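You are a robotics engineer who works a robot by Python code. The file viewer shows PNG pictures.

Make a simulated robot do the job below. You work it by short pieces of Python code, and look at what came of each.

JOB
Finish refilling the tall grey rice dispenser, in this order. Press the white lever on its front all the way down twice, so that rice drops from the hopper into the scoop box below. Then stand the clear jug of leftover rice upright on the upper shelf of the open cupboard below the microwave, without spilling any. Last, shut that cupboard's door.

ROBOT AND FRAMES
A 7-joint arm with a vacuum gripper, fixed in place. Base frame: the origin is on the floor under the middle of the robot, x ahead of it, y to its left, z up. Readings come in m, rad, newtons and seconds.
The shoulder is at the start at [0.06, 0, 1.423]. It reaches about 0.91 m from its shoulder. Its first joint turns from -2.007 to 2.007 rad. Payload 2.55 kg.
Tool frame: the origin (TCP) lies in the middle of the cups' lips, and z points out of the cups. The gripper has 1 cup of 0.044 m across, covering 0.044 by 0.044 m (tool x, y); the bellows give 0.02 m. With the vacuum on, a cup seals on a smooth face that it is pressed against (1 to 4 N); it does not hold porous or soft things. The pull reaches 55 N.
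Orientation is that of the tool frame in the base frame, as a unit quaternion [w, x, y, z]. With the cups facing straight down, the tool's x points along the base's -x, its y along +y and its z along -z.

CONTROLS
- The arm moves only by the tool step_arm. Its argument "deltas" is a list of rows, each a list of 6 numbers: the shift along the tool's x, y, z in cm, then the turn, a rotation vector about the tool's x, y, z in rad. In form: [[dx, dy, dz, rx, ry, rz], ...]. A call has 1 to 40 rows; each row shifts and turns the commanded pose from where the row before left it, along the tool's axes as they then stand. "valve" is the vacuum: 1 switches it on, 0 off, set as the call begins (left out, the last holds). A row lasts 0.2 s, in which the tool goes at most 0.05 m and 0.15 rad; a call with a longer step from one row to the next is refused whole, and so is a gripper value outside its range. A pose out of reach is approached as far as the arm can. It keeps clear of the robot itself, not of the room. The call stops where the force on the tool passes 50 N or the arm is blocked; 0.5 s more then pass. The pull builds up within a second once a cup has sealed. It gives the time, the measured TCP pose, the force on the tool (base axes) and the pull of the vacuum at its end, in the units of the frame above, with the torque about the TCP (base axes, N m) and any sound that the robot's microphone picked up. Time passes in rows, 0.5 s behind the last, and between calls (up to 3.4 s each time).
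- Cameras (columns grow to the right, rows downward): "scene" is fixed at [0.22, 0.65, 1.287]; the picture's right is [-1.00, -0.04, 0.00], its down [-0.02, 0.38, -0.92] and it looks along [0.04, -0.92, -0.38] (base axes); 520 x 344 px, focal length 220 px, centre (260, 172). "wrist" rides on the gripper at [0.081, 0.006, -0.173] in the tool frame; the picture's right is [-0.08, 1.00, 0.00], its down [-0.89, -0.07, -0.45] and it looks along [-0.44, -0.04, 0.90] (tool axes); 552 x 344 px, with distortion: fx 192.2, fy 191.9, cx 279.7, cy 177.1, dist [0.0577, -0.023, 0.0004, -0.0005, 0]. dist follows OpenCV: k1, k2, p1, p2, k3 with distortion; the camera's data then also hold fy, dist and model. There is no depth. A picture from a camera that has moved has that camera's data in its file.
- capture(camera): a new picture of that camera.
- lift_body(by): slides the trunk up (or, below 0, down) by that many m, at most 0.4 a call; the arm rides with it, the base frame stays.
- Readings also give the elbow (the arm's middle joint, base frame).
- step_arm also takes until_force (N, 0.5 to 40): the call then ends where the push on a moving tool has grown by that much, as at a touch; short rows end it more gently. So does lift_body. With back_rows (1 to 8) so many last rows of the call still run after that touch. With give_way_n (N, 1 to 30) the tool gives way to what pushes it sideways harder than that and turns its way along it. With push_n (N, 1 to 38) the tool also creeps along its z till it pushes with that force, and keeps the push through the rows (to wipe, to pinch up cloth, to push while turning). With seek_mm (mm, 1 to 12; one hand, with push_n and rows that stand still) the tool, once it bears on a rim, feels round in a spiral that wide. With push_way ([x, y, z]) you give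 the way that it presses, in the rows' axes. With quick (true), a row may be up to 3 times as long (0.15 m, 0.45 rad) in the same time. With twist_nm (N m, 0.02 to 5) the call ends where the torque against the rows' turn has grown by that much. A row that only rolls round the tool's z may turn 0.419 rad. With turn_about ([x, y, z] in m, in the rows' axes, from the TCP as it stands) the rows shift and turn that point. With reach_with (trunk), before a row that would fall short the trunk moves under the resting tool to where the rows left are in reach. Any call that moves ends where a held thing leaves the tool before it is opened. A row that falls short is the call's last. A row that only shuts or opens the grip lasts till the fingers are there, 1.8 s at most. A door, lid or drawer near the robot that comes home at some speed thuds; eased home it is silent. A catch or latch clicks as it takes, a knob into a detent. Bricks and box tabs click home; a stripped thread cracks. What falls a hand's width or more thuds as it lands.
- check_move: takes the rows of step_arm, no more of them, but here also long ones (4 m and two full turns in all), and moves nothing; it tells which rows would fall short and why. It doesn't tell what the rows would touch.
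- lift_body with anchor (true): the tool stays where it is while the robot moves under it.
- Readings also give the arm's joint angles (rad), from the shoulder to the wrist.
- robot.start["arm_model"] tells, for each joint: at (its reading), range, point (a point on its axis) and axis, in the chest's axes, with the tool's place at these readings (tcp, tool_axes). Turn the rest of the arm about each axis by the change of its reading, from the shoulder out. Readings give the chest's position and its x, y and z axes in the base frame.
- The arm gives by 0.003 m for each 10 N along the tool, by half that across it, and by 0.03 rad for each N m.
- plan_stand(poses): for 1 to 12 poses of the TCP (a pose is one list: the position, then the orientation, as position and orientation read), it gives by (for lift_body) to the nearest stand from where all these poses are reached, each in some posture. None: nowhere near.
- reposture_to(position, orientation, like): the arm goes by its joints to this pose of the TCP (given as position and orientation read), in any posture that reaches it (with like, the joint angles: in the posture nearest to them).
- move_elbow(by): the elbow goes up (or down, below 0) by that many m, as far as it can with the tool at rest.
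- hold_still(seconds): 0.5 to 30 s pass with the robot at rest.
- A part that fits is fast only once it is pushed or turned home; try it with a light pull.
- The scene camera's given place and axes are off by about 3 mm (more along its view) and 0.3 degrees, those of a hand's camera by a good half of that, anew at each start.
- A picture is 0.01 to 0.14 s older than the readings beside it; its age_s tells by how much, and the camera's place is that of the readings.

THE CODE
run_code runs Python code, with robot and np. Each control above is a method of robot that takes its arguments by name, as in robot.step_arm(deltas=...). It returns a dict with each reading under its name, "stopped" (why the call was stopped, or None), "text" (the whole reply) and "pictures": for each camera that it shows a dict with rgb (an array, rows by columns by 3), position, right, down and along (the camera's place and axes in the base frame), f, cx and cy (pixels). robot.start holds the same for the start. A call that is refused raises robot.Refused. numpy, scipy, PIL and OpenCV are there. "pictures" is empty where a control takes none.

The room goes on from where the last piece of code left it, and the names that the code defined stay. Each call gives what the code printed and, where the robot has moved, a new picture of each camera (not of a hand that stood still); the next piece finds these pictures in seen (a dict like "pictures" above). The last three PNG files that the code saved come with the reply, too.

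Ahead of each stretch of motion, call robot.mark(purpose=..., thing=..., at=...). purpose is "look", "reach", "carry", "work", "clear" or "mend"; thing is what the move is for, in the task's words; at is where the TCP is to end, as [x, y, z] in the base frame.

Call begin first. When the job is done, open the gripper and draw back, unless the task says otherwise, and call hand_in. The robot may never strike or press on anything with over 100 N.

Request:
begin()

```text
The code runs in /workdir/runs/start0.
clock: 0.0
position: [0.2871, -0.2754, 1.3006]
orientation: [0.0, 0.001, 1.0, 0.0]
contact_force: [-0.6, 0.3, 0.4]
moment: [-0.02, 0.0, -0.03]
pull: 0.1
joint angles: [0.88, 0.185, -0.093, 2.105, -0.002, 0.942, -0.878]
elbow: [0.1103, -0.0584, 1.731]
trunk travel left (down, up): [-0.975, 0.015]
chest position: [0.0002, 0.0001, 1.4224]
chest axes: [[1.0, 0.0, 0.0], [0.0, 1.0, -0.0002], [0.0, 0.0002, 1.0]]
at 0 s; pictures: scene, wrist
```

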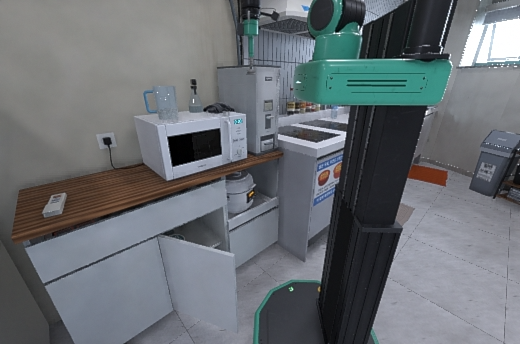

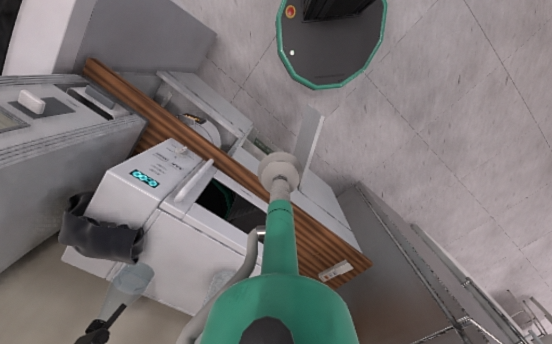

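```python
import cv2, pprint
from PIL import Image
s=robot.start
for k,v in s.items():
    if k!='pictures': print(k, v)
for c,p in s['pictures'].items():
    print(c,{k:v for k,v in p.items() if k!='rgb'})
def up(p,name,box=None,k=3):
    im=Image.fromarray(np.asarray(p['rgb']).astype(np.uint8))
    if box: im=im.crop(box)
    im=im.resize((im.width*k,im.height*k),Image.BICUBIC)
    im.save(name)
up(s['pictures']['scene'],'a.png')
up(s['pictures']['wrist'],'b.png')
```

```text
stopped None
text clock: 0.0
position: [0.2871, -0.2754, 1.3006]
orientation: [0.0, 0.001, 1.0, 0.0]
contact_force: [-0.6, 0.3, 0.4]
moment: [-0.02, 0.0, -0.03]
pull: 0.1
joint angles: [0.88, 0.185, -0.093, 2.105, -0.002, 0.942, -0.878]
elbow: [0.1103, -0.0584, 1.731]
trunk travel left (down, up): [-0.975, 0.015]
chest position: [0.0002, 0.0001, 1.4224]
chest axes: [[1.0, 0.0, 0.0], [0.0, 1.0, -0.0002], [0.0, 0.0002, 1.0]]
clock 0.0
position [0.2871, -0.2754, 1.3006]
orientation [0.0, 0.001, 1.0, 0.0]
contact_force [-0.6, 0.3, 0.4]
moment [-0.02, 0.0, -0.03]
pull 0.1
joint angles [0.88, 0.185, -0.093, 2.105, -0.002, 0.942, -0.878]
elbow [0.1103, -0.0584, 1.731]
trunk travel left (down, up) [-0.975, 0.015]
chest position [0.0002, 0.0001, 1.4224]
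chest axes [[1.0, 0.0, 0.0], [0.0, 1.0, -0.0002], [0.0, 0.0002, 1.0]]
arm_model {'at': [0.88034, 0.18431, -0.09198, 2.10434, -0.00122, 0.94283, -0.87808], 'range': [[-1.95477, 1.95477], [-0.31416, 2.70526], [-0.45379, 1.65806], [0.03491, 2.56563], [-2.86234, 2.86234], [-2.00713, 0.95993], [-3.00197, 3.00197]], 'point': [[0.06, -0.0002, -0.0998], [0.06, -0.0003, 0.0002], [0.0783, -0.0225, 0.1544], [0.1102, -0.0611, 0.3073], [0.1757, -0.1405, 0.277], [0.2867, -0.2748, 0.151], [0.2868, -0.2749, 0.081]], 'axis': [[0.0, 0.0002, -1.0], [0.771, 0.6369, 0.0001], [0.771, 0.6369, 0.0001], [0.771, 0.6369, 0.0001], [0.5161, -0.6247, -0.586], [0.7705, 0.6375, -0.0009], [0.0005, -0.002, -1.0]], 'slides': [False, False, False, False, False, False, False], 'tcp': [0.2869, -0.2753, -0.122], 'tool_axes': [[-1.0, 0.0015, -0.0005], [0.0015, 1.0, -0.002], [0.0005, -0.002, -1.0]]}
scene {'position': array([0.22 , 0.65 , 1.287]), 'right': array([-0.9992, -0.0401,  0.    ]), 'down': array([-0.0154,  0.3834, -0.9235]), 'along': array([ 0.037 , -0.9227, -0.3837]), 'f': 220.4, 'cx': 260.0, 'cy': 172.0, 'age_s': 0.062}
wrist {'position': array([ 0.2061, -0.2683,  1.4744]), 'right': array([ 0.0801,  0.9967, -0.0027]), 'down': array([ 0.8921, -0.0705,  0.4463]), 'along': array([ 0.4447, -0.0382, -0.8949]), 'f': 192.2, 'cx': 279.7, 'cy': 177.1, 'fy': 191.9, 'dist': array([ 0.0577, -0.023 ,  0.0004, -0.0005,  0.    ]), 'model': 'radial', 'age_s': 0.04}
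at 0 s; pictures: a.png, b.png
```

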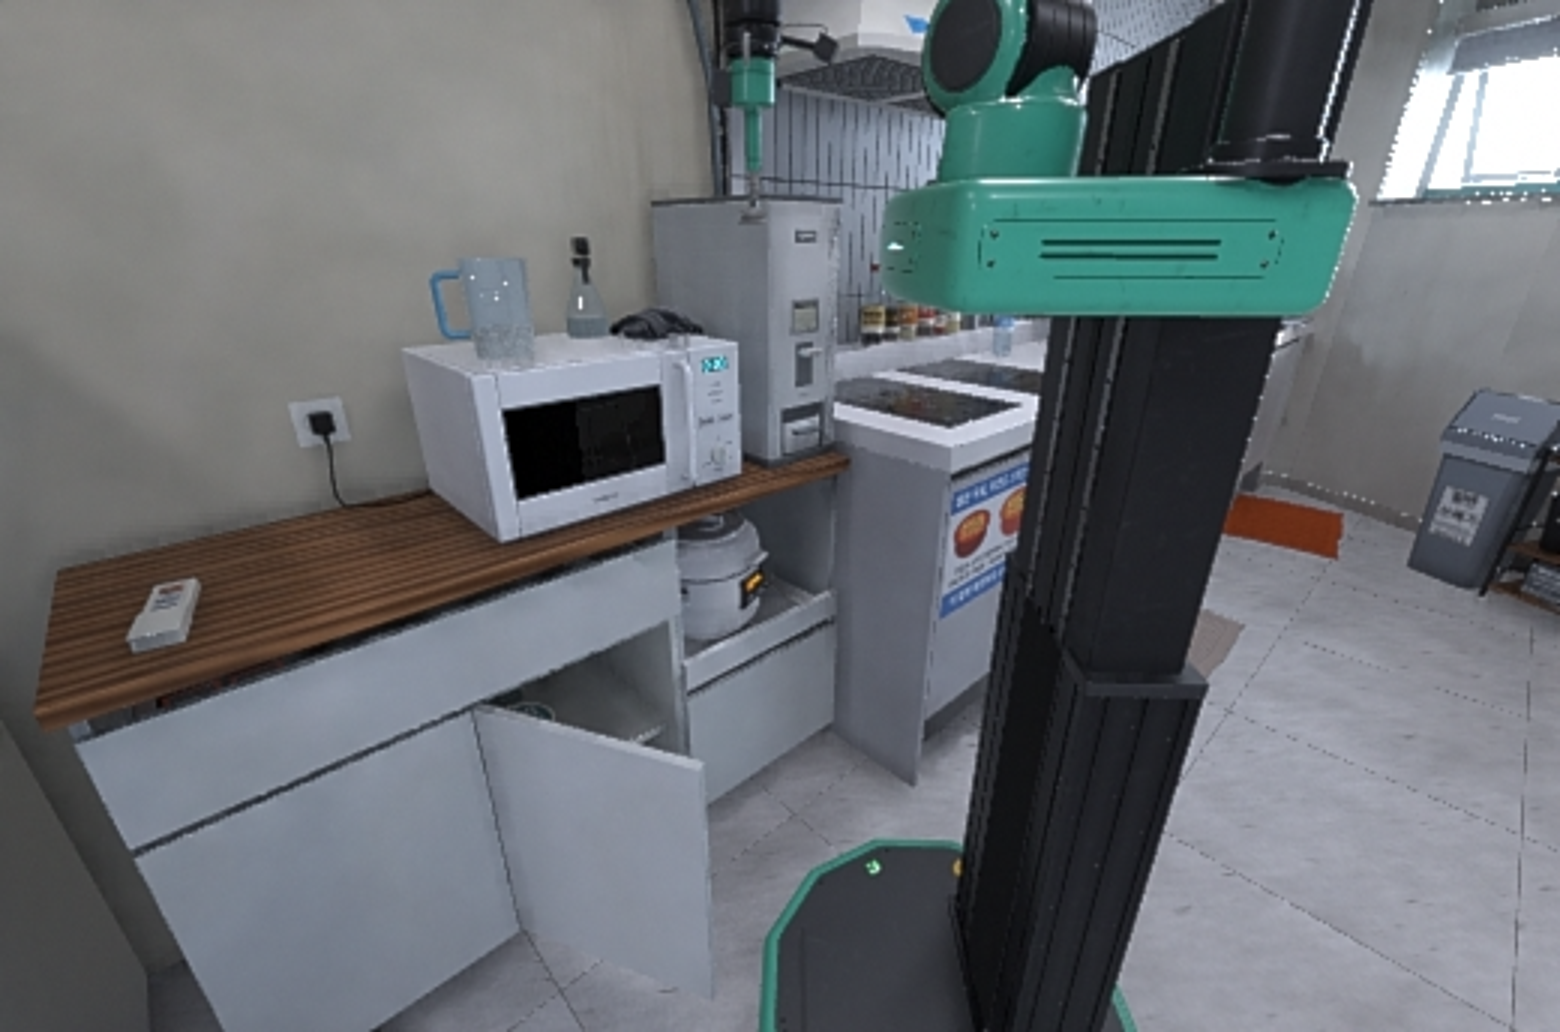

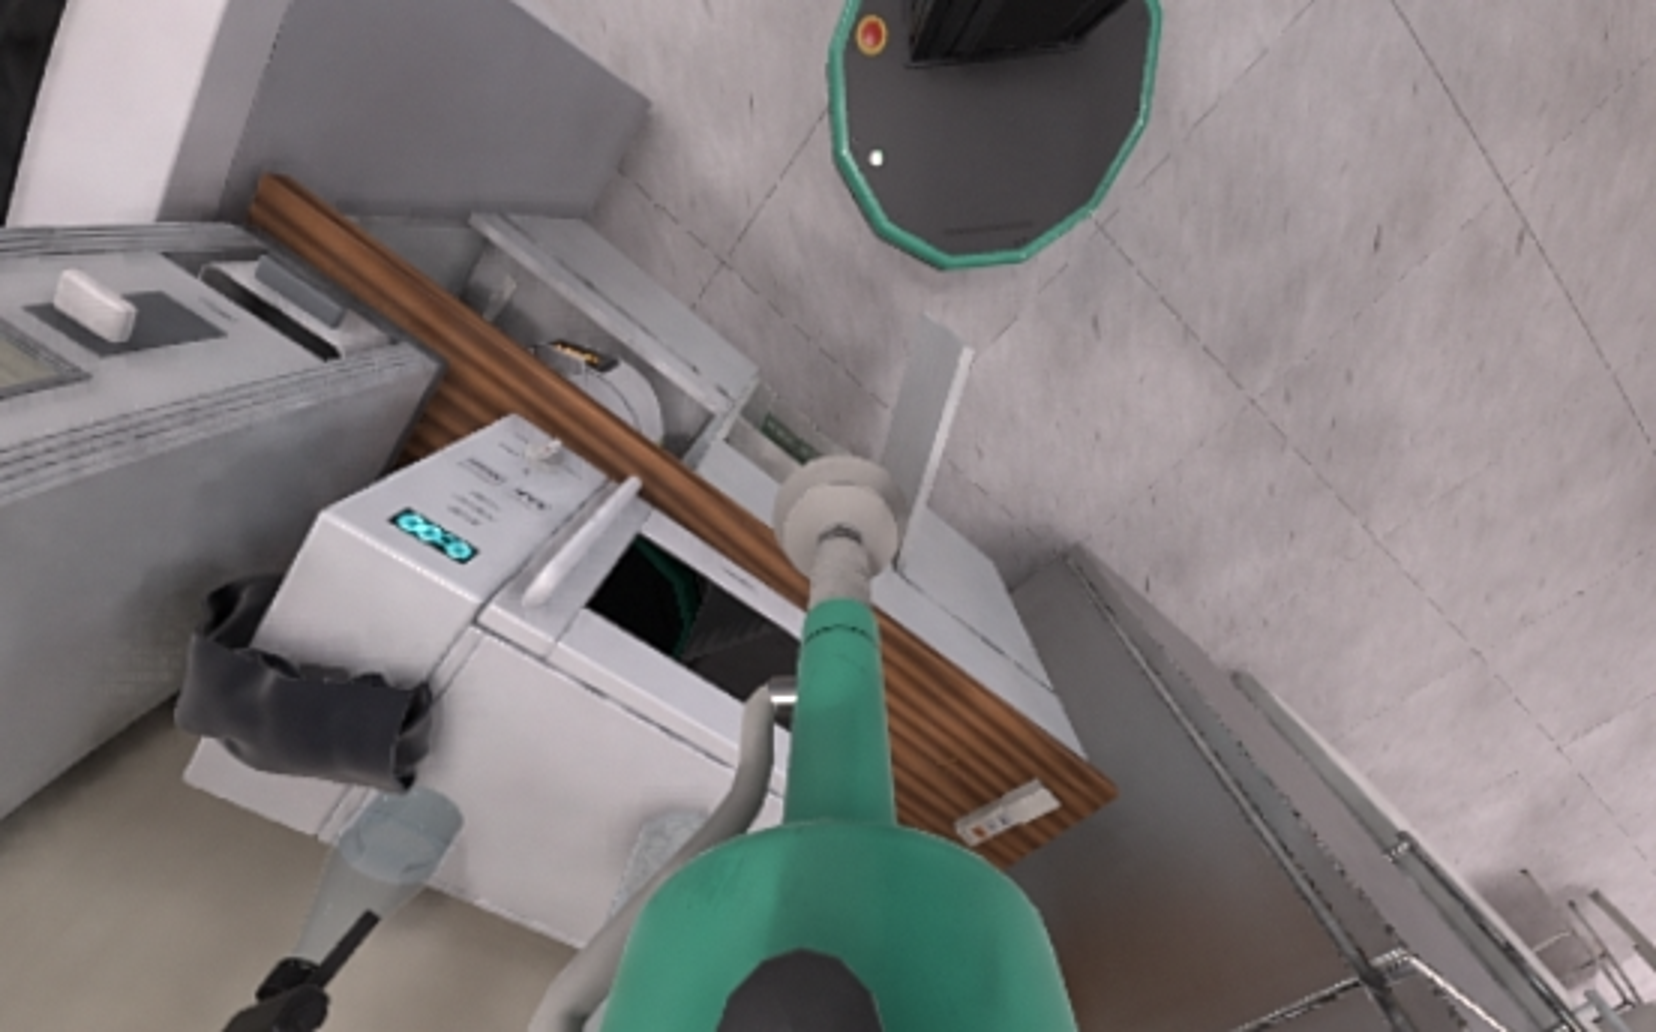

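```python
from scipy.spatial.transform import Rotation as R
from PIL import ImageDraw
def cap(c,n=6):
    ims=[]
    for i in range(n):
        r=robot.capture(camera=c)
        p=r['pictures'][c]
        ims.append(np.asarray(p['rgb']).astype(float))
    p=dict(p); p['rgb']=np.mean(ims,0)
    return p
def zoom(p,name,box,k=8,grid=10,pts=None,gain=None):
    a=np.asarray(p['rgb']).astype(float)
    x0,y0,x1,y1=box
    a=a[y0:y1,x0:x1]
    if gain=='auto':
        lo,hi=np.percentile(a,0.5),np.percentile(a,99.5); a=(a-lo)/(hi-lo)*255
    elif gain: a=(a-gain[0])/(gain[1]-gain[0])*255
    im=Image.fromarray(np.clip(a,0,255).astype(np.uint8))
    im=im.resize((im.width*k,im.height*k),Image.BICUBIC)
    d=ImageDraw.Draw(im)
    # continuous coords: pixel i has its centre at i
    for x in range((x0//grid+1)*grid,x1,grid):
        X=(x-x0+.5)*k; d.line([X,0,X,8],fill=(255,255,0)); d.text((X+2,8),str(x),fill=(255,255,0))
        for y in range((y0//grid+1)*grid,y1,grid):
            Y=(y-y0+.5)*k; d.ellipse([X-1,Y-1,X+1,Y+1],fill=(255,255,0))
    for y in range((y0//grid+1)*grid,y1,grid):
        Y=(y-y0+.5)*k; d.line([0,Y,8,Y],fill=(255,255,0)); d.text((10,Y-5),str(y),fill=(255,255,0))
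    if pts is not None:
        for u,v in pts:
            X=(u-x0+.5)*k;Y=(v-y0+.5)*k; d.ellipse([X-2,Y-2,X+2,Y+2],fill=(255,0,0))
    im.save(name)
def Kd(p):
    K=np.array([[p['f'],0,p['cx']],[0,p.get('fy',p['f']),p['cy']],[0,0,1.]])
    return K,np.array(p.get('dist',np.zeros(5)),float)
def ray(p,uv):
    K,d=Kd(p)
    x=cv2.undistortPointsIter(np.array([[uv]],float),K,d,None,None,(3,100,1e-9))[0,0]
    v=x[0]*np.array(p['right'])+x[1]*np.array(p['down'])+np.array(p['along'])
    return np.array(p['position'],float),v/np.linalg.norm(v)
def proj(p,P):
    P=np.atleast_2d(P)-np.array(p['position'])
    C=np.stack([P@p['right'],P@p['down'],P@p['along']],1)
    K,d=Kd(p)
    return cv2.projectPoints(C,np.zeros(3),np.zeros(3),K,d)[0][:,0]
def tri(*obs):
    A=np.zeros((3,3));b=np.zeros(3)
    for p,uv in obs:
        o,v=ray(p,uv);M=np.eye(3)-np.outer(v,v);A+=M;b+=M@o
    X=np.linalg.solve(A,b)
    return X.round(4),[np.round(proj(p,X)[0]-uv,1) for p,uv in obs]
def onz(p,uv,z):
    o,v=ray(p,uv);return o+v*(z-o[2])/v[2]
def onplane(p,uv,n,d):
    o,v=ray(p,uv);return o+v*(d-o@n)/(v@n)
S0=cap('scene',10);W0=cap('wrist',10)
zoom(S0,'a.png',(210,55,300,170),9)
zoom(W0,'b.png',(0,45,190,200),7)
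zoom(S0,'c.png',(120,70,260,190),9)
```

```text
at 0 s; pictures: a.png, b.png, c.png
```

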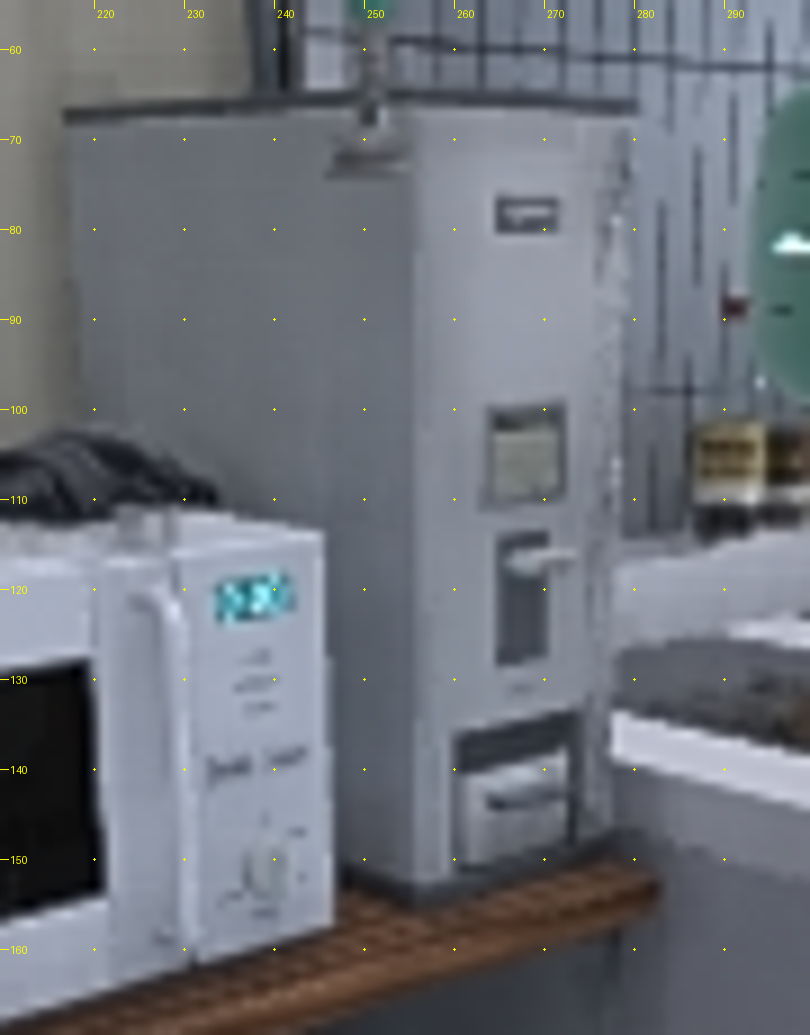

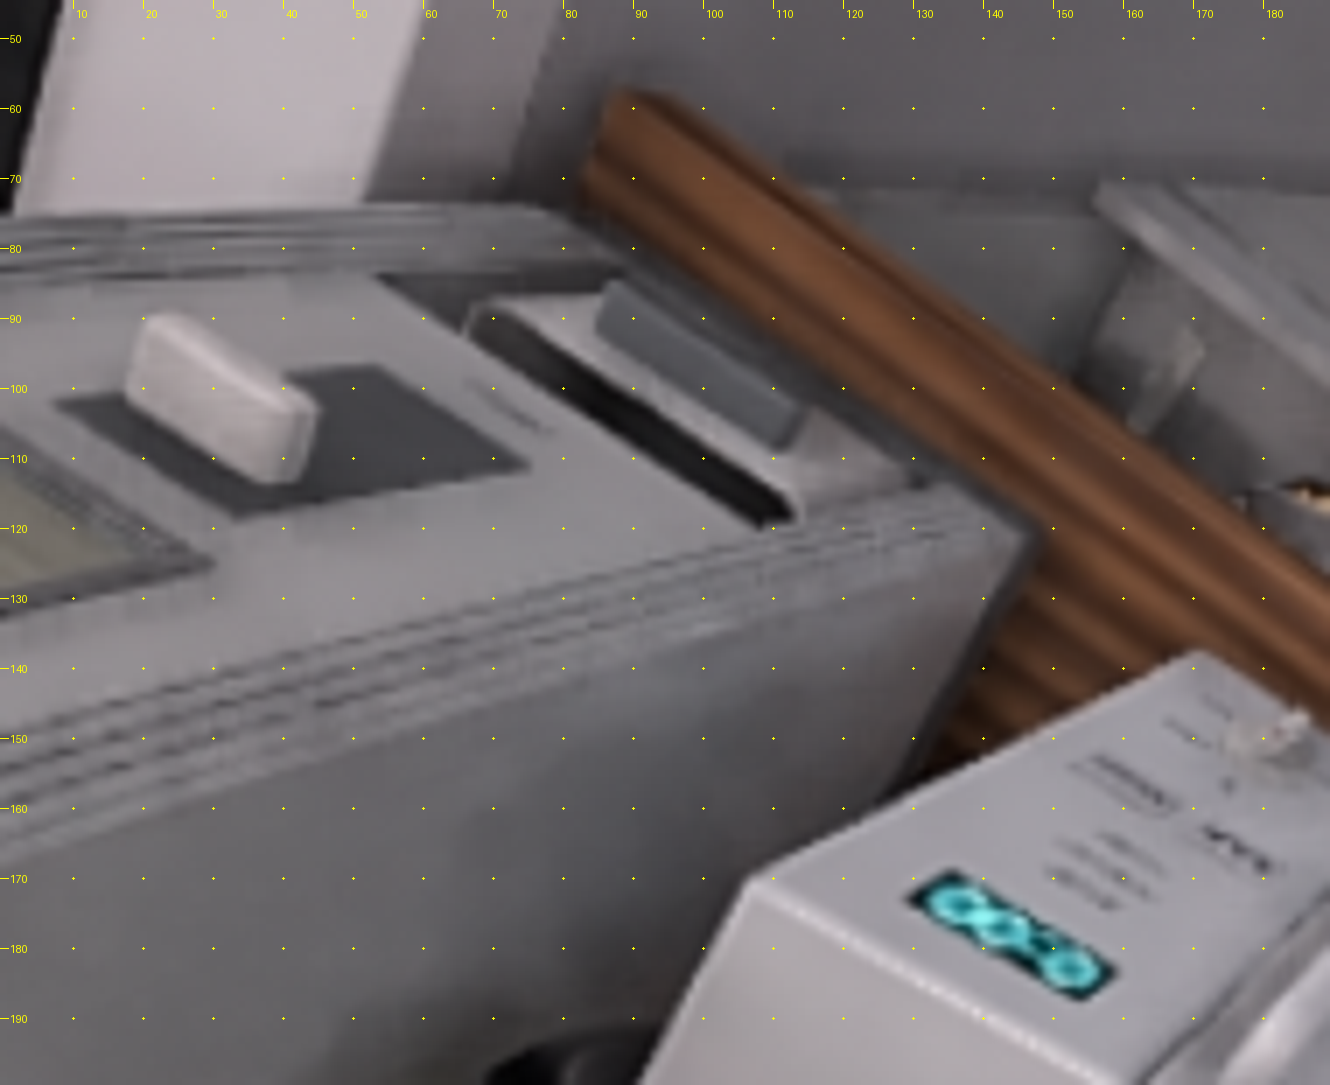

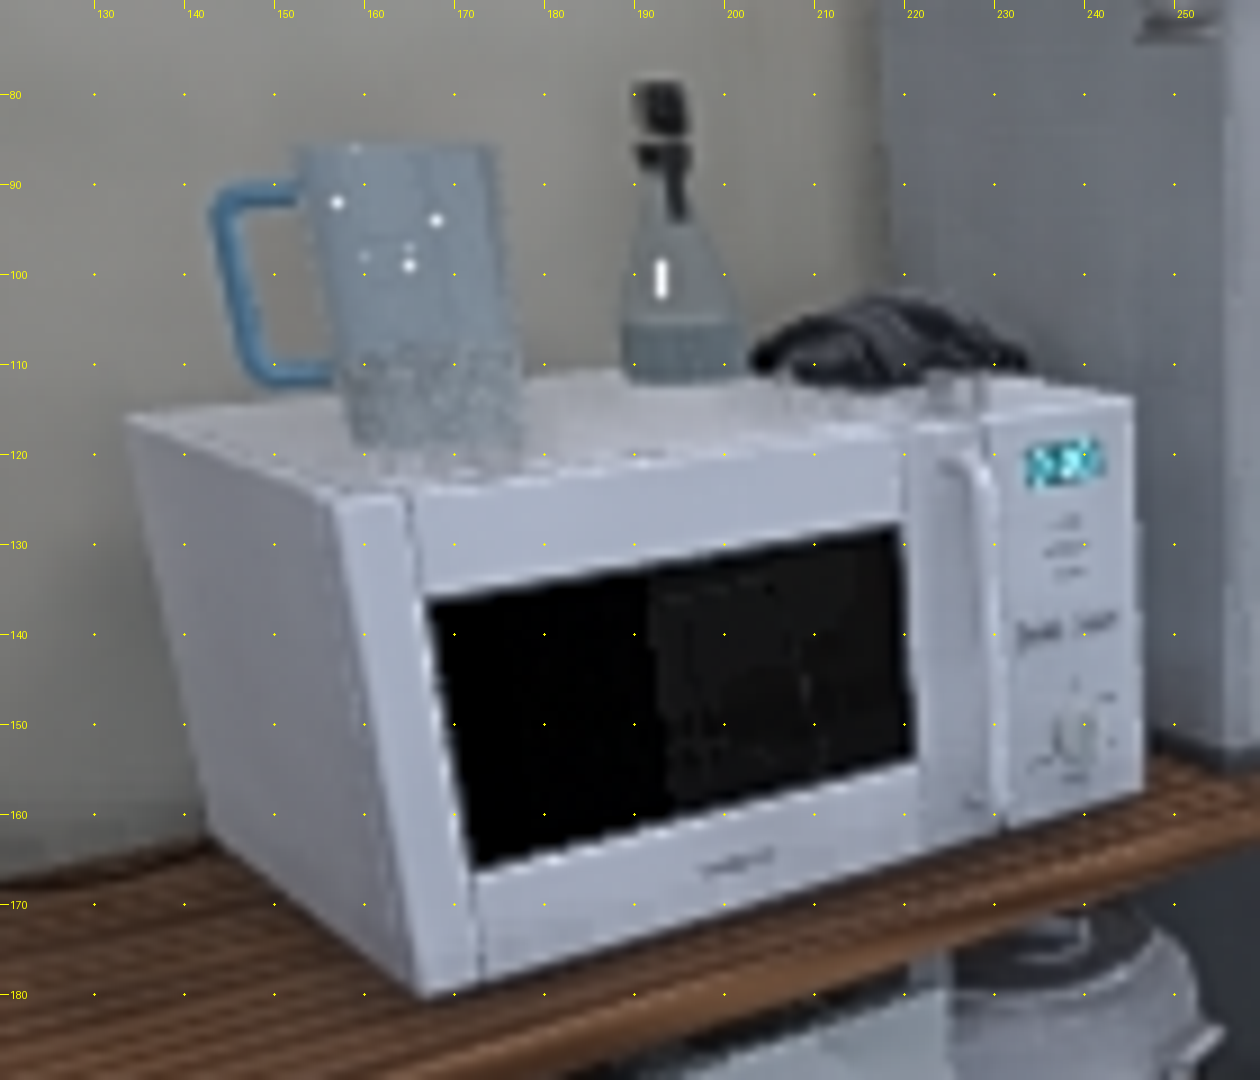

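```python
F={'mw_tr':((245.3,113.7),(106.5,170)),'mw_br':((246.5,157.3),(171,137.3)),
'slot_tl':((264.7,114.2),(33.5,118.7)),'slot_tr':((270.3,113.6),(7,102.3)),'slot_bl':((264.7,128.5),(75.5,111)),'slot_br':((270.3,127.3),(53,96.5)),
'disp':((237.7,120.8),(144,178)),'lever_fr':((273.3,116.3),(21,89.5)),'counter_r':((282.5,151.3),(87,57.5)),'box_tr':((273.7,133.3),(53,84)),'knob':((239.5,151),(183,149))}
for k,(a,b) in F.items(): print(k,tri((S0,a),(W0,b)))
zoom(S0,'a.png',(140,180,290,344),7,gain='auto')
zoom(W0,'b.png',(200,90,380,300),6,gain='auto')
zoom(S0,'c.png',(0,160,170,344),6,gain='auto')
```

```text
mw_tr (array([ 0.3496, -0.6329,  1.1102]), [array([1. , 0.3]), array([0.8, 2.8])])
mw_br (array([ 0.3501, -0.6361,  0.8481]), [array([0.8, 0.2]), array([0.4, 1.6])])
slot_tl (array([ 0.2416, -0.7317,  1.0957]), [array([0.8, 0.1]), array([1.5, 2.7])])
slot_tr (array([ 0.2079, -0.7663,  1.0952]), [array([0.7, 0. ]), array([1.4, 2.5])])
slot_bl (array([ 0.2408, -0.7327,  1.008 ]), [array([0.8, 0. ]), array([1.2, 2.4])])
slot_br (array([ 0.2066, -0.7632,  1.0101]), [array([0.7, 0. ]), array([1.1, 2. ])])
disp (array([ 0.3889, -0.5944,  1.0759]), [array([1.1, 0.4]), array([0.6, 2.7])])
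lever_fr (array([ 0.1896, -0.7395,  1.0828]), [array([ 0.7, -0. ]), array([1.4, 2.3])])
counter_r (array([ 0.1196, -0.7889,  0.8438]), [array([ 0.8, -0.1]), array([1.2, 2.3])])
box_tr (array([ 0.1817, -0.7959,  0.9645]), [array([ 0.9, -0. ]), array([1.5, 2.6])])
knob (array([ 0.3801, -0.5799,  0.9042]), [array([1.6, 0.4]), array([0.8, 3. ])])
at 0 s; pictures: a.png, b.png, c.png
```

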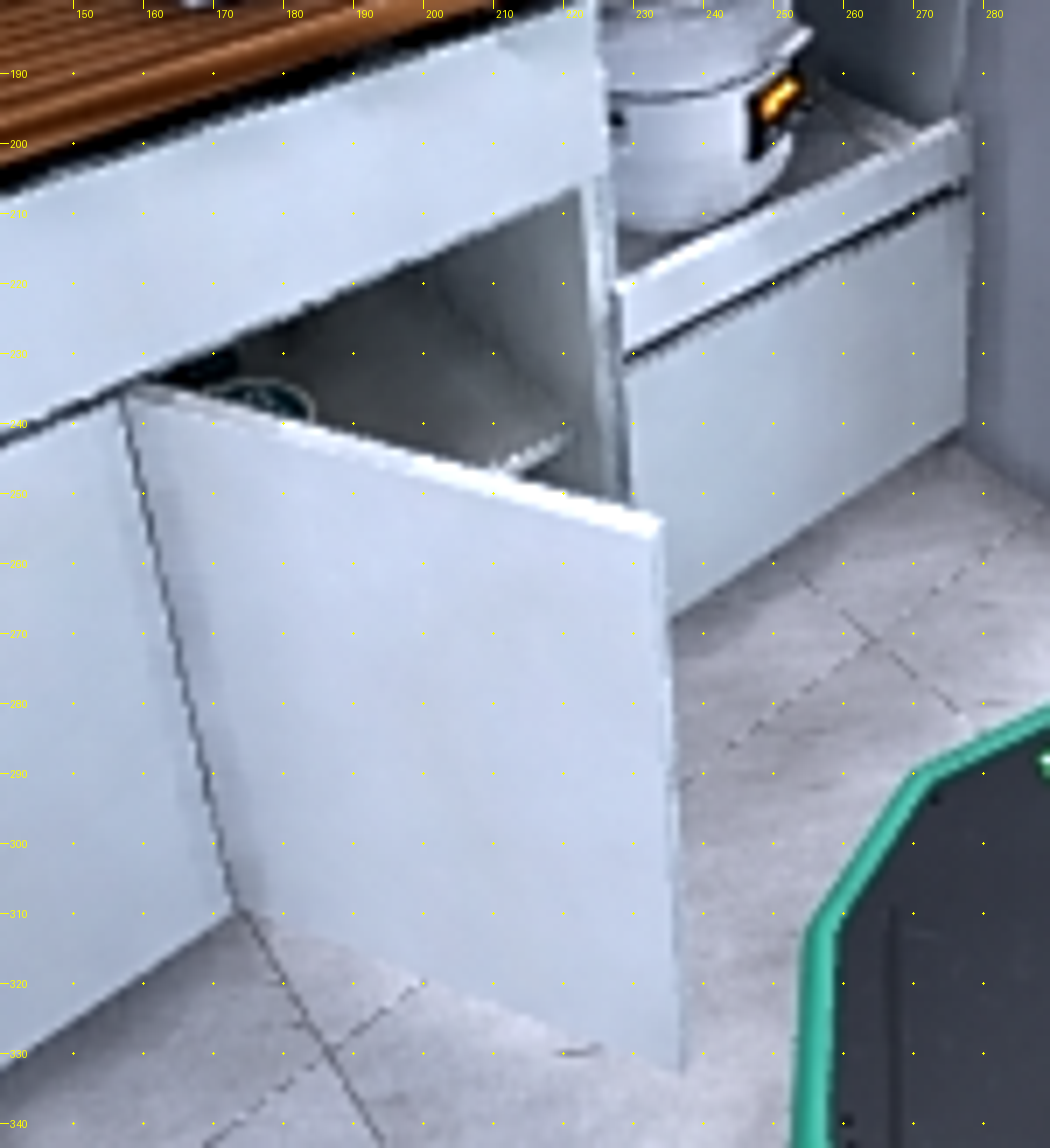

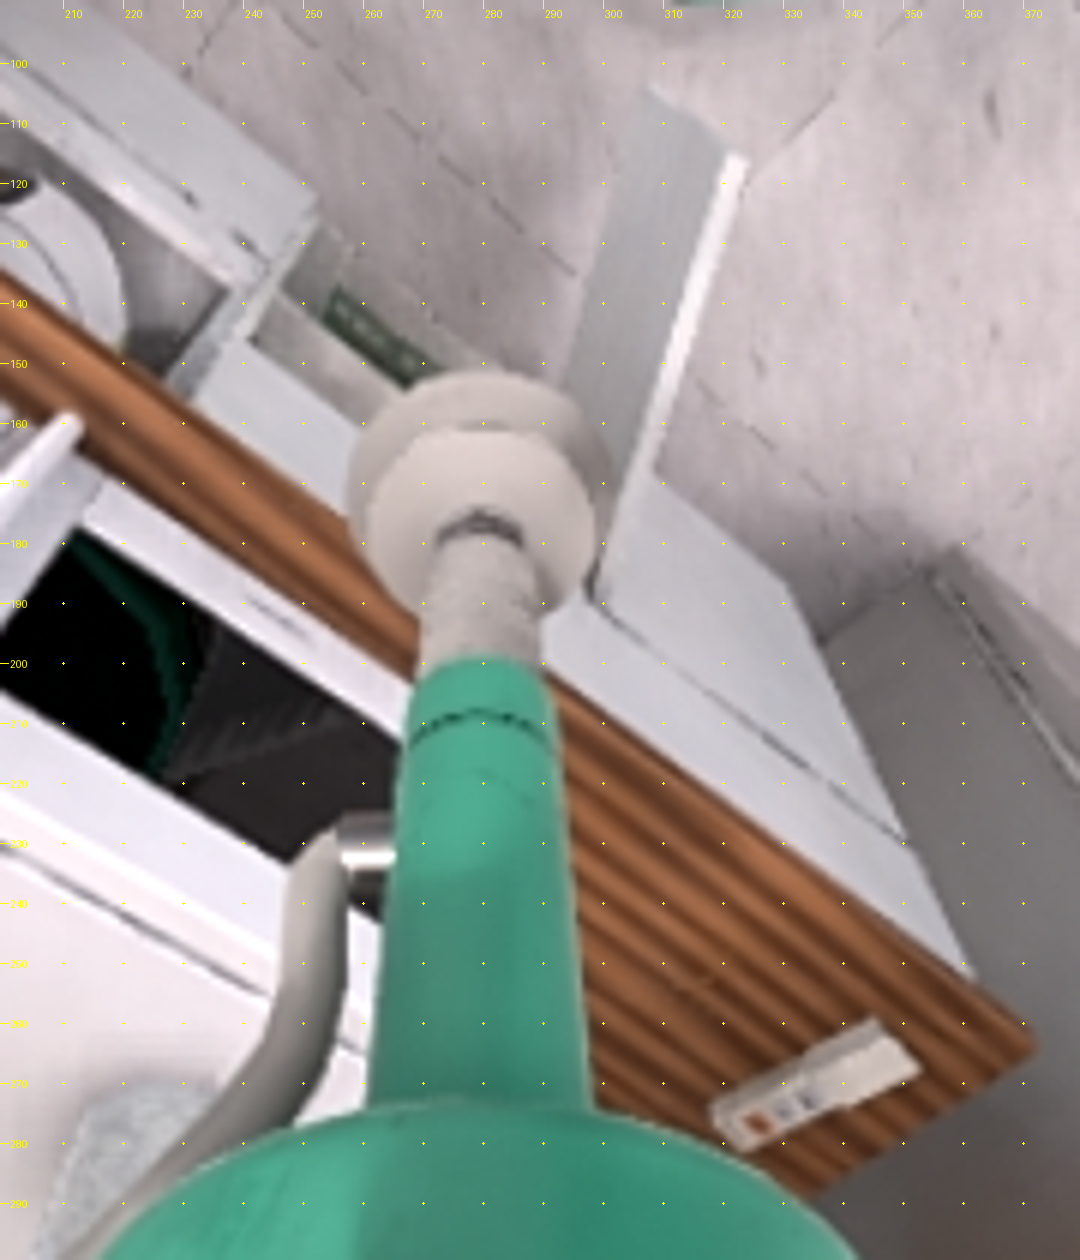

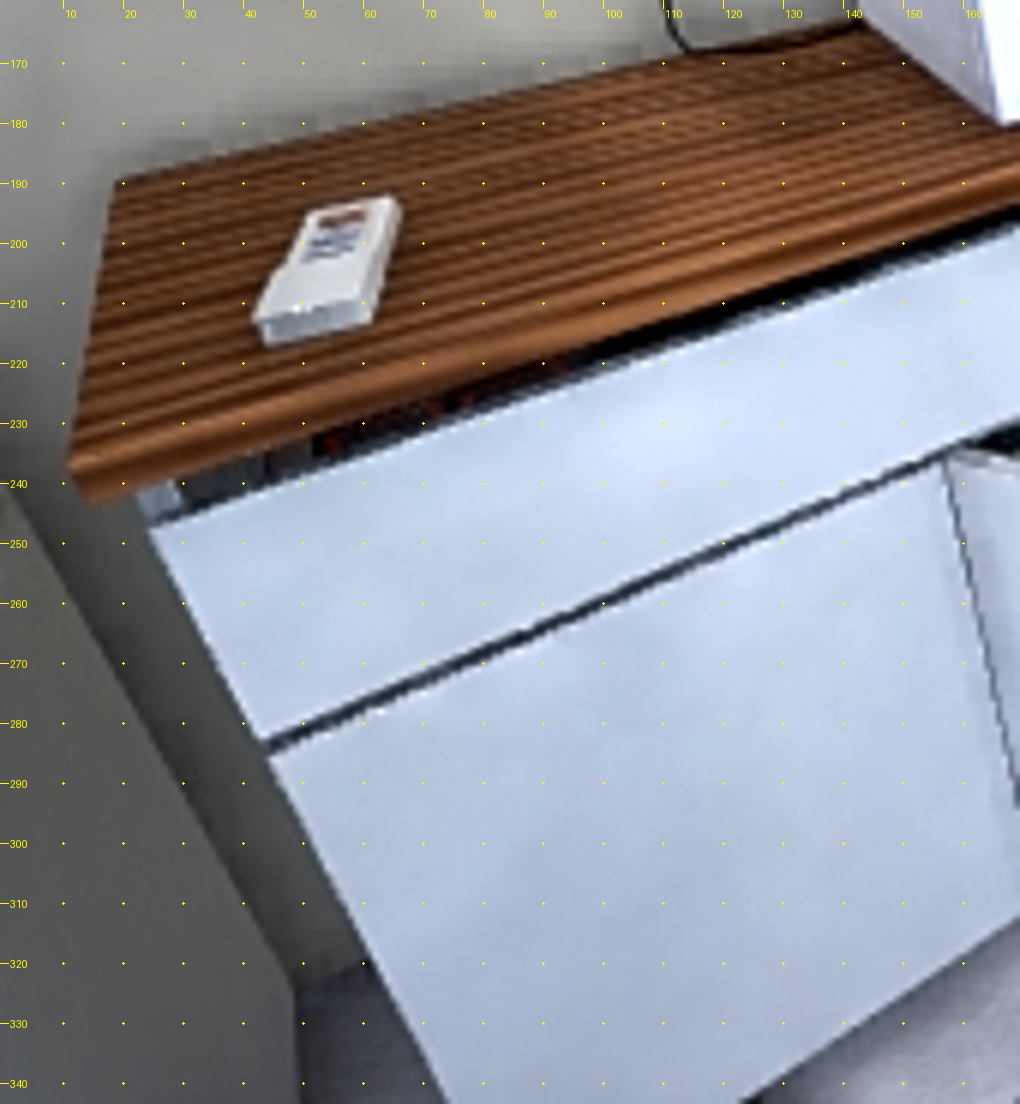

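```python
F.update({'door_tip_top':((233.5,254.5),(322.5,115.8)),'door_tip_bot':((237,332.5),(307.5,104)),'hinge_top':((157,235),(298.7,189.8)),'hinge_bot':((173,309.5),(308.3,167.5)),
'left_gap':((43.8,284),(350.5,229.5)),'counter_l':((10.5,237.5),(372.5,264.5)),'drawer_br':((226,204),(238,144.5)),'remote_red':((56.5,195.8),(326,276.7)),'shelf_fr':((221,241),(245.5,137.5)),
'win_br':((221.3,153.8),(212,177)),'win_tr':((219.3,127.8),(195,201.3))})
for k,(a,b) in F.items(): print(k,tri((S0,np.array(a)+.5),(W0,np.array(b)+.5)))
print(proj(S0,s['position']),proj(W0,s['position']))
zoom(S0,'a.png',(225,0,295,80),12,gain='auto')
zoom(W0,'b.png',(40,180,260,344),6,gain='auto')
zoom(S0,'c.png',(135,75,190,130),18,grid=5,gain='auto')
```

```text
mw_tr (array([ 0.3492, -0.6342,  1.1079]), [array([0.6, 0.2]), array([0.5, 1.7])])
mw_br (array([ 0.3497, -0.6366,  0.8452]), [array([0.4, 0.1]), array([0.2, 0.7])])
slot_tl (array([ 0.2407, -0.7353,  1.0924]), [array([0.5, 0. ]), array([0.8, 1.6])])
slot_tr (array([ 0.2067, -0.7706,  1.0915]), [array([0.4, 0. ]), array([0.7, 1.3])])
slot_bl (array([ 0.2399, -0.7357,  1.0044]), [array([0.5, 0. ]), array([0.7, 1.3])])
slot_br (array([ 0.2054, -0.7668,  1.0062]), [array([0.3, 0. ]), array([0.6, 1. ])])
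disp (array([ 0.3886, -0.595 ,  1.0739]), [array([0.7, 0.3]), array([0.4, 1.7])])
lever_fr (array([ 0.1883, -0.7436,  1.0791]), [array([ 0.3, -0. ]), array([0.7, 1.2])])
counter_r (array([ 0.1179, -0.7923,  0.839 ]), [array([ 0.5, -0. ]), array([0.7, 1.4])])
box_tr (array([ 0.1804, -0.7999,  0.9602]), [array([ 0.5, -0. ]), array([0.9, 1.6])])
knob (array([ 0.3798, -0.5801,  0.9017]), [array([1.1, 0.3]), array([0.5, 2.2])])
door_tip_top (array([ 0.3625, -0.0909,  0.5864]), [array([0.1, 0. ]), array([-0. ,  0.1])])
door_tip_bot (array([ 0.368 , -0.0902,  0.0603]), [array([0., 0.]), array([-0.,  0.])])
hinge_top (array([ 0.7482, -0.207 ,  0.5813]), [array([1.9, 0.7]), array([0.3, 1.7])])
hinge_bot (array([ 0.7342, -0.1097,  0.2089]), [array([-7.5, -2.6]), array([-0.3, -5.7])])
left_gap (array([1.0373, 0.0882, 0.5856]), [array([1.7, 0.7]), array([0.3, 1. ])])
counter_l (array([1.0376, 0.1125, 0.8208]), [array([0.4, 0.2]), array([0.1, 0.3])])
drawer_br (array([ 0.4621, -0.4842,  0.6005]), [array([0.7, 0.2]), array([0.2, 0.9])])
remote_red (array([ 1.0807, -0.1119,  0.846 ]), [array([0.8, 0.5]), array([0.2, 0.8])])
shelf_fr (array([ 0.5112, -0.503 ,  0.3063]), [array([1.3, 0.3]), array([0.2, 1.4])])
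win_br (array([ 0.4767, -0.5136,  0.9052]), [array([0.6, 0.2]), array([0.2, 1. ])])
win_tr (array([ 0.4767, -0.512 ,  1.0499]), [array([0.7, 0.4]), array([0.2, 1.6])])
[[252.24762461  76.60522959]] [[279.58049492 172.29181174]]
at 0 s; pictures: a.png, b.png, c.png
```

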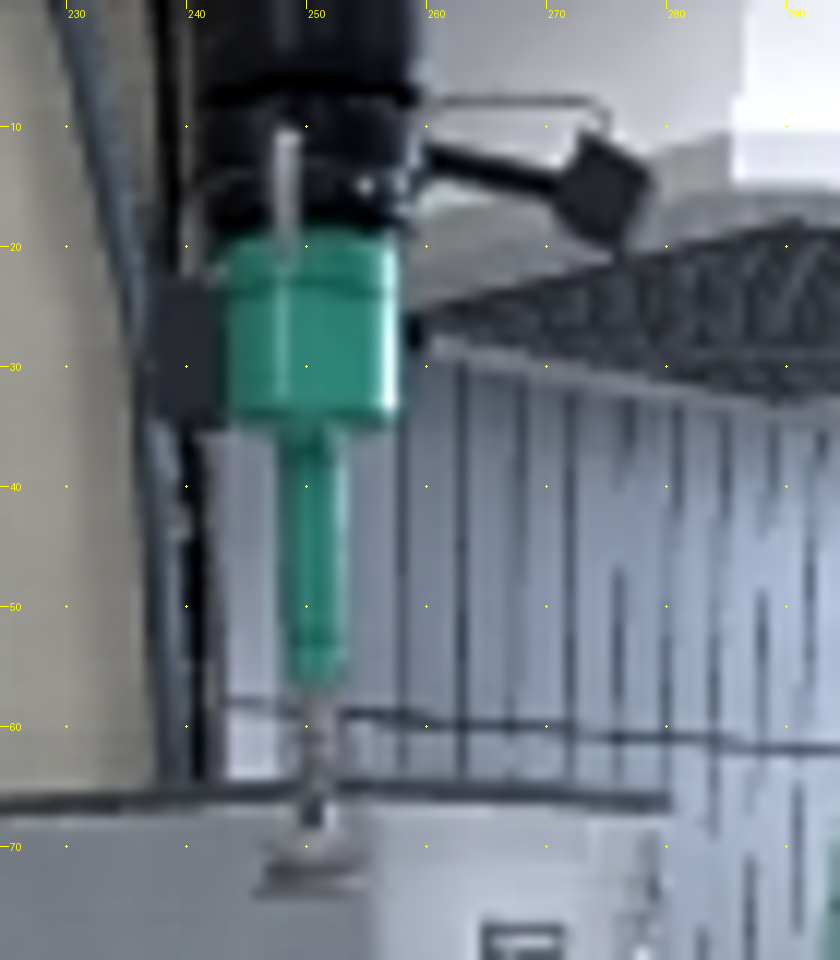

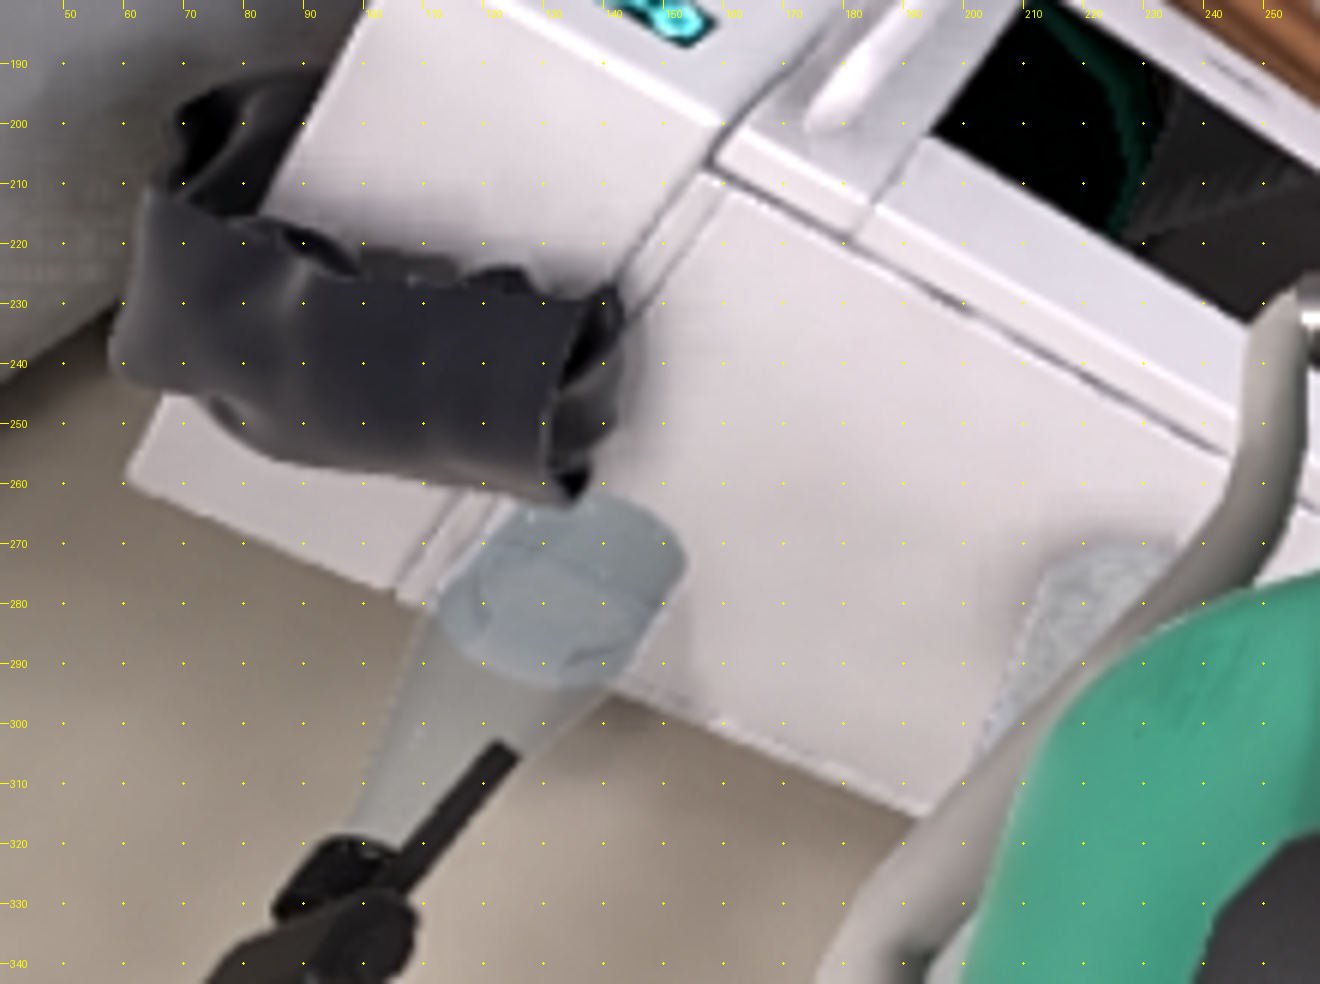

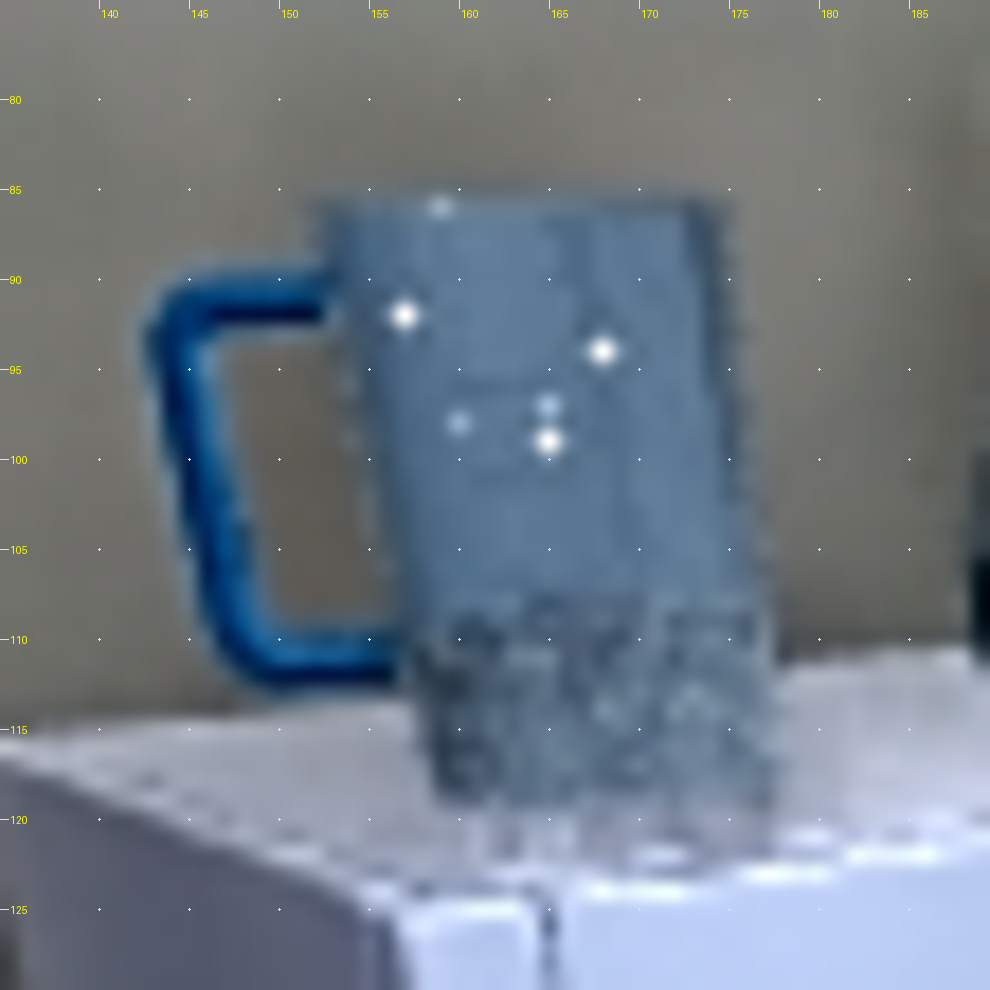

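```python
from scipy.optimize import least_squares
def adj(p,x):
    q=dict(p); M=np.stack([p['right'],p['down'],p['along']],1)
    U,_,Vt=np.linalg.svd(M); M=U@Vt
    q['position']=np.array(p['position'])+M@x[:3]
    M=M@R.from_rotvec(x[3:6]).as_matrix()
    q['right'],q['down'],q['along']=M.T
    q['cx']=p['cx']-.5;q['cy']=p['cy']-.5
    return q
F.pop('hinge_bot',None);F.pop('knob',None)
names=list(F)
X0=np.array([tri((S0,F[k][0]),(W0,F[k][1]))[0] for k in names])
ix={k:i for i,k in enumerate(names)}
def res(x):
    S=adj(S0,x[:6]);W=adj(W0,x[6:12]);X=x[12:].reshape(-1,3)
    r=[x[:3]/[.003,.003,.005],x[3:6]/.0052,x[6:9]/.0018,x[9:12]/.003]
    r.append(((proj(S,X)-[F[k][0] for k in names])/.5).ravel())
    r.append(((proj(W,X)-[F[k][1] for k in names])/.7).ravel())
    r.append((proj(S,s['position'])[0]-[250.8,74.0])/.4)
    z=lambda k:X[ix[k],2]
    r.append(np.array([z('counter_r')-z('counter_l'),z('hinge_top')-z('left_gap'),z('door_tip_top')-z('left_gap')])/.003)
    r.append((X[ix['door_tip_top'],:2]-X[ix['door_tip_bot'],:2])/.005)
    r.append((X[ix['mw_tr'],:2]-X[ix['mw_br'],:2])/.003)
    return np.concatenate(r)
o=least_squares(res,np.r_[np.zeros(12),X0.ravel()],loss='soft_l1')
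xs,xw=o.x[:6],o.x[6:12];print(xs.round(4),xw.round(4),o.cost)
X=o.x[12:].reshape(-1,3)
u=X[ix['counter_l']]-X[ix['counter_r']];u[2]=0;u/=np.linalg.norm(u);n=np.array([u[1],-u[0],0]);Z=np.array([0,0,1.])
print(u,np.degrees(np.arctan2(u[1],u[0])))
def C(P): P=np.array(P);return np.array([P@u,P@n,P[2]]).round(4)
def B(a,d,z): return a*u+d*n+z*Z
for k in names: print(k,X[ix[k]].round(3),C(X[ix[k]]))
Sa=adj(S0,xs);Wa=adj(W0,xw)
zt=X[ix['mw_tr'],2]
print('mw top',[C(onz(Sa,q,zt)) for q in [(156.5,124.5),(133.5,115.7)]],[C(onz(Wa,q,zt)) for q in [(60.5,259),(194,316),(160,200.5),(246,248)]])
print('jug base',[C(onz(Wa,q,zt)) for q in [(213,276),(219,271),(227,269.5),(234,270.5)]])
print('shoulder',C([.06,0,1.42]))
```

```text
[ 0.0003  0.0005  0.0009 -0.007   0.0034  0.0003] [-0.     -0.0002 -0.0001 -0.0001  0.     -0.0007] 8.491002333067408
[0.70658502 0.70762816 0.        ] 45.04226189684679
mw_tr [ 0.349 -0.644  1.098] [-0.2086  0.7019  1.0977]
mw_br [ 0.349 -0.644  0.833] [-0.2086  0.702   0.8329]
slot_tl [ 0.239 -0.751  1.08 ] [-0.3624  0.6996  1.0798]
slot_tr [ 0.204 -0.788  1.078] [-0.4135  0.7017  1.0782]
slot_bl [ 0.238 -0.749  0.991] [-0.362   0.6977  0.991 ]
slot_br [ 0.203 -0.782  0.992] [-0.4097  0.6963  0.9922]
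disp [ 0.389 -0.602  1.064] [-0.1515  0.7005  1.0642]
lever_fr [ 0.186 -0.76   1.066] [-0.4065  0.6682  1.0659]
counter_r [ 0.112 -0.81   0.819] [-0.4938  0.6517  0.819 ]
box_tr [ 0.176 -0.816  0.945] [-0.4529  0.7016  0.9451]
door_tip_top [ 0.361 -0.089  0.578] [0.1921 0.319  0.5783]
door_tip_bot [ 0.365 -0.089  0.044] [0.1952 0.3212 0.0444]
hinge_top [ 0.752 -0.206  0.577] [0.3858 0.6777 0.5771]
left_gap [1.043 0.088 0.579] [0.7988 0.6759 0.5785]
counter_l [1.034 0.113 0.818] [0.8111 0.6517 0.8179]
drawer_br [ 0.462 -0.487  0.588] [-0.0183  0.6713  0.5884]
remote_red [ 1.08  -0.112  0.842] [0.6836 0.8429 0.8417]
shelf_fr [ 0.514 -0.507  0.29 ] [0.0043 0.7223 0.29  ]
win_br [ 0.477 -0.517  0.896] [-0.0291  0.7031  0.8958]
win_tr [ 0.477 -0.516  1.042] [-0.0281  0.702   1.0417]
mw top [array([0.2832, 0.7183, 1.0977]), array([0.2849, 1.0546, 1.0977])] [array([-0.2082,  1.0459,  1.0977]), array([0.1961, 1.0516, 1.0977]), array([-0.0915,  0.7031,  1.0977]), array([0.1472, 0.6983, 1.0977])]
jug base [array([0.1393, 0.8473, 1.0977]), array([0.1411, 0.8187, 1.0977]), array([0.155 , 0.7992, 1.0977]), array([0.1725, 0.79  , 1.0977])]
shoulder [0.0424 0.0425 1.42  ]
at 0 s; pictures: none, as the robot has not moved
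```

```python
print('lever root',[C(onplane(Wa,q,n,0.70)) for q in [(17,101.5),(38,114)]])
print('lever front',[C(onz(Wa,q,1.07)) for q in [(20.5,89),(42.5,102.5)]])
print('jug S',[C(onz(Sa,q,zt)) for q in [(159,118.7),(178,117.7),(168.5,120)]])
def Rq(q): return R.from_quat([q[1],q[2],q[3],q[0]])
def qR(r): q=r.as_quat();return [q[3],q[0],q[1],q[2]]
def frame(z,x):
    z=np.array(z,float);z/=np.linalg.norm(z);x=np.array(x,float);x=x-z*(x@z);x/=np.linalg.norm(x)
    return R.from_matrix(np.stack([x,np.cross(z,x),z],1))
last=s
def cur(): return np.array(last['position']),Rq(last['orientation'])
def rows_of(poses,start=None):
    p,r=start or cur();out=[]
    for P,Rr in poses:
        out.append(np.r_[100*r.inv().apply(P-p),(r.inv()*Rr).as_rotvec()].tolist());p,r=P,Rr
    return out
def path(way,step=0.035,turn=0.11,start=None,blend=0.35,N=None):
    # smooth path through way points (corners rounded), eased at both ends
    from scipy.spatial.transform import Slerp
    from scipy.ndimage import uniform_filter1d
    pts=[start or cur()]+list(way)
    L=[max(np.linalg.norm(b[0]-a[0])/step,(a[1].inv()*b[1]).magnitude()/turn,1e-3) for a,b in zip(pts,pts[1:])]
    T=np.r_[0,np.cumsum(L)]
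    w=max(2.5,min(L)*blend*2 if len(L)>1 else 2.5); w=min(w,4.0)
    t=np.linspace(-w/2,T[-1]+w/2,2001);tc=np.clip(t,0,T[-1]);k=int(w/(t[1]-t[0]))|1
    P=np.stack([np.interp(tc,T,[q[0][i] for q in pts]) for i in range(3)],1)
    Q=Slerp(T,R.concatenate([q[1] for q in pts]))(tc).as_quat()
    for i in range(1,len(Q)):
        if Q[i]@Q[i-1]<0:Q[i]*=-1
    P=uniform_filter1d(P,k,axis=0,mode='nearest');Q=uniform_filter1d(Q,k,axis=0,mode='nearest')
    N=N or int(np.ceil(T[-1]+w));idx=np.linspace(0,2000,N+1).round().astype(int)[1:]
    out=[(P[i],R.from_quat(Q[i])) for i in idx];out[-1]=pts[-1]
    return out
def show(r):
    global last
    last=r;p,rr=cur();M=rr.as_matrix()
    print('t',r['clock'],'stop',r['stopped'],'| adz',C(p),'z',C(M[:,2]),'x',C(M[:,0]),'| F',C(r['contact_force']).round(1),'M',C(r['moment']).round(2),'pull',r['pull'])
    print('  q',r['joint angles'],'elbow',C(r['elbow']),'chest',r['chest position'])
    std=('clock','position','orientation','contact_force','moment','pull','joint angles','elbow','trunk travel','chest')
    ex=[l for l in r['text'].split('\n') if not l.startswith(std)]
    if ex: print('  ',ex)
    return r
def go(poses,**kw): return show(robot.step_arm(deltas=rows_of(poses),**kw))
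def chk(poses): print(len(poses),robot.check_move(deltas=rows_of(poses))['text'])
th=np.radians(25)
RL=frame(np.sin(th)*n-np.cos(th)*Z,-u)
pre=B(-0.386,0.660,1.11)
pp=path([(pre,RL)])
chk(pp+[(B(-0.386,0.674,1.08),RL),(B(-0.386,0.674,1.03),RL),(B(-0.386,0.674,0.98),RL)])
RJ=frame(n,-u)
print(robot.plan_stand(poses=[list(B(-0.386,0.674,z))+qR(RL) for z in (1.11,0.98)]+[list(B(0.18,0.79,1.18))+qR(RJ)])['text'])
print(robot.plan_stand(poses=[list(B(0.1,d,z))+qR(RJ) for d,z in ((0.5,0.43),(0.77,0.38))])['text'])
```

```text
lever root [array([-0.4103,  0.7   ,  1.0635]), array([-0.3719,  0.7   ,  1.0617])]
lever front [array([-0.4039,  0.6646,  1.07  ]), array([-0.3637,  0.6632,  1.07  ])]
jug S [array([0.219 , 0.8638, 1.0977]), array([0.1357, 0.8286, 1.0977]), array([0.199 , 0.7946, 1.0977])]
21 would fall short: row 16, 17, 18, 19, 21 (row 16: joint 6 at its end (1 is at the shoulder); short by 0.012 m and 0.017 rad; no clear posture reaches the last pose from here; with reach_with the robot looks for a place from which the rows are in reach)
by: None
by: -0.8
at 0 s; pictures: scene, wrist
```

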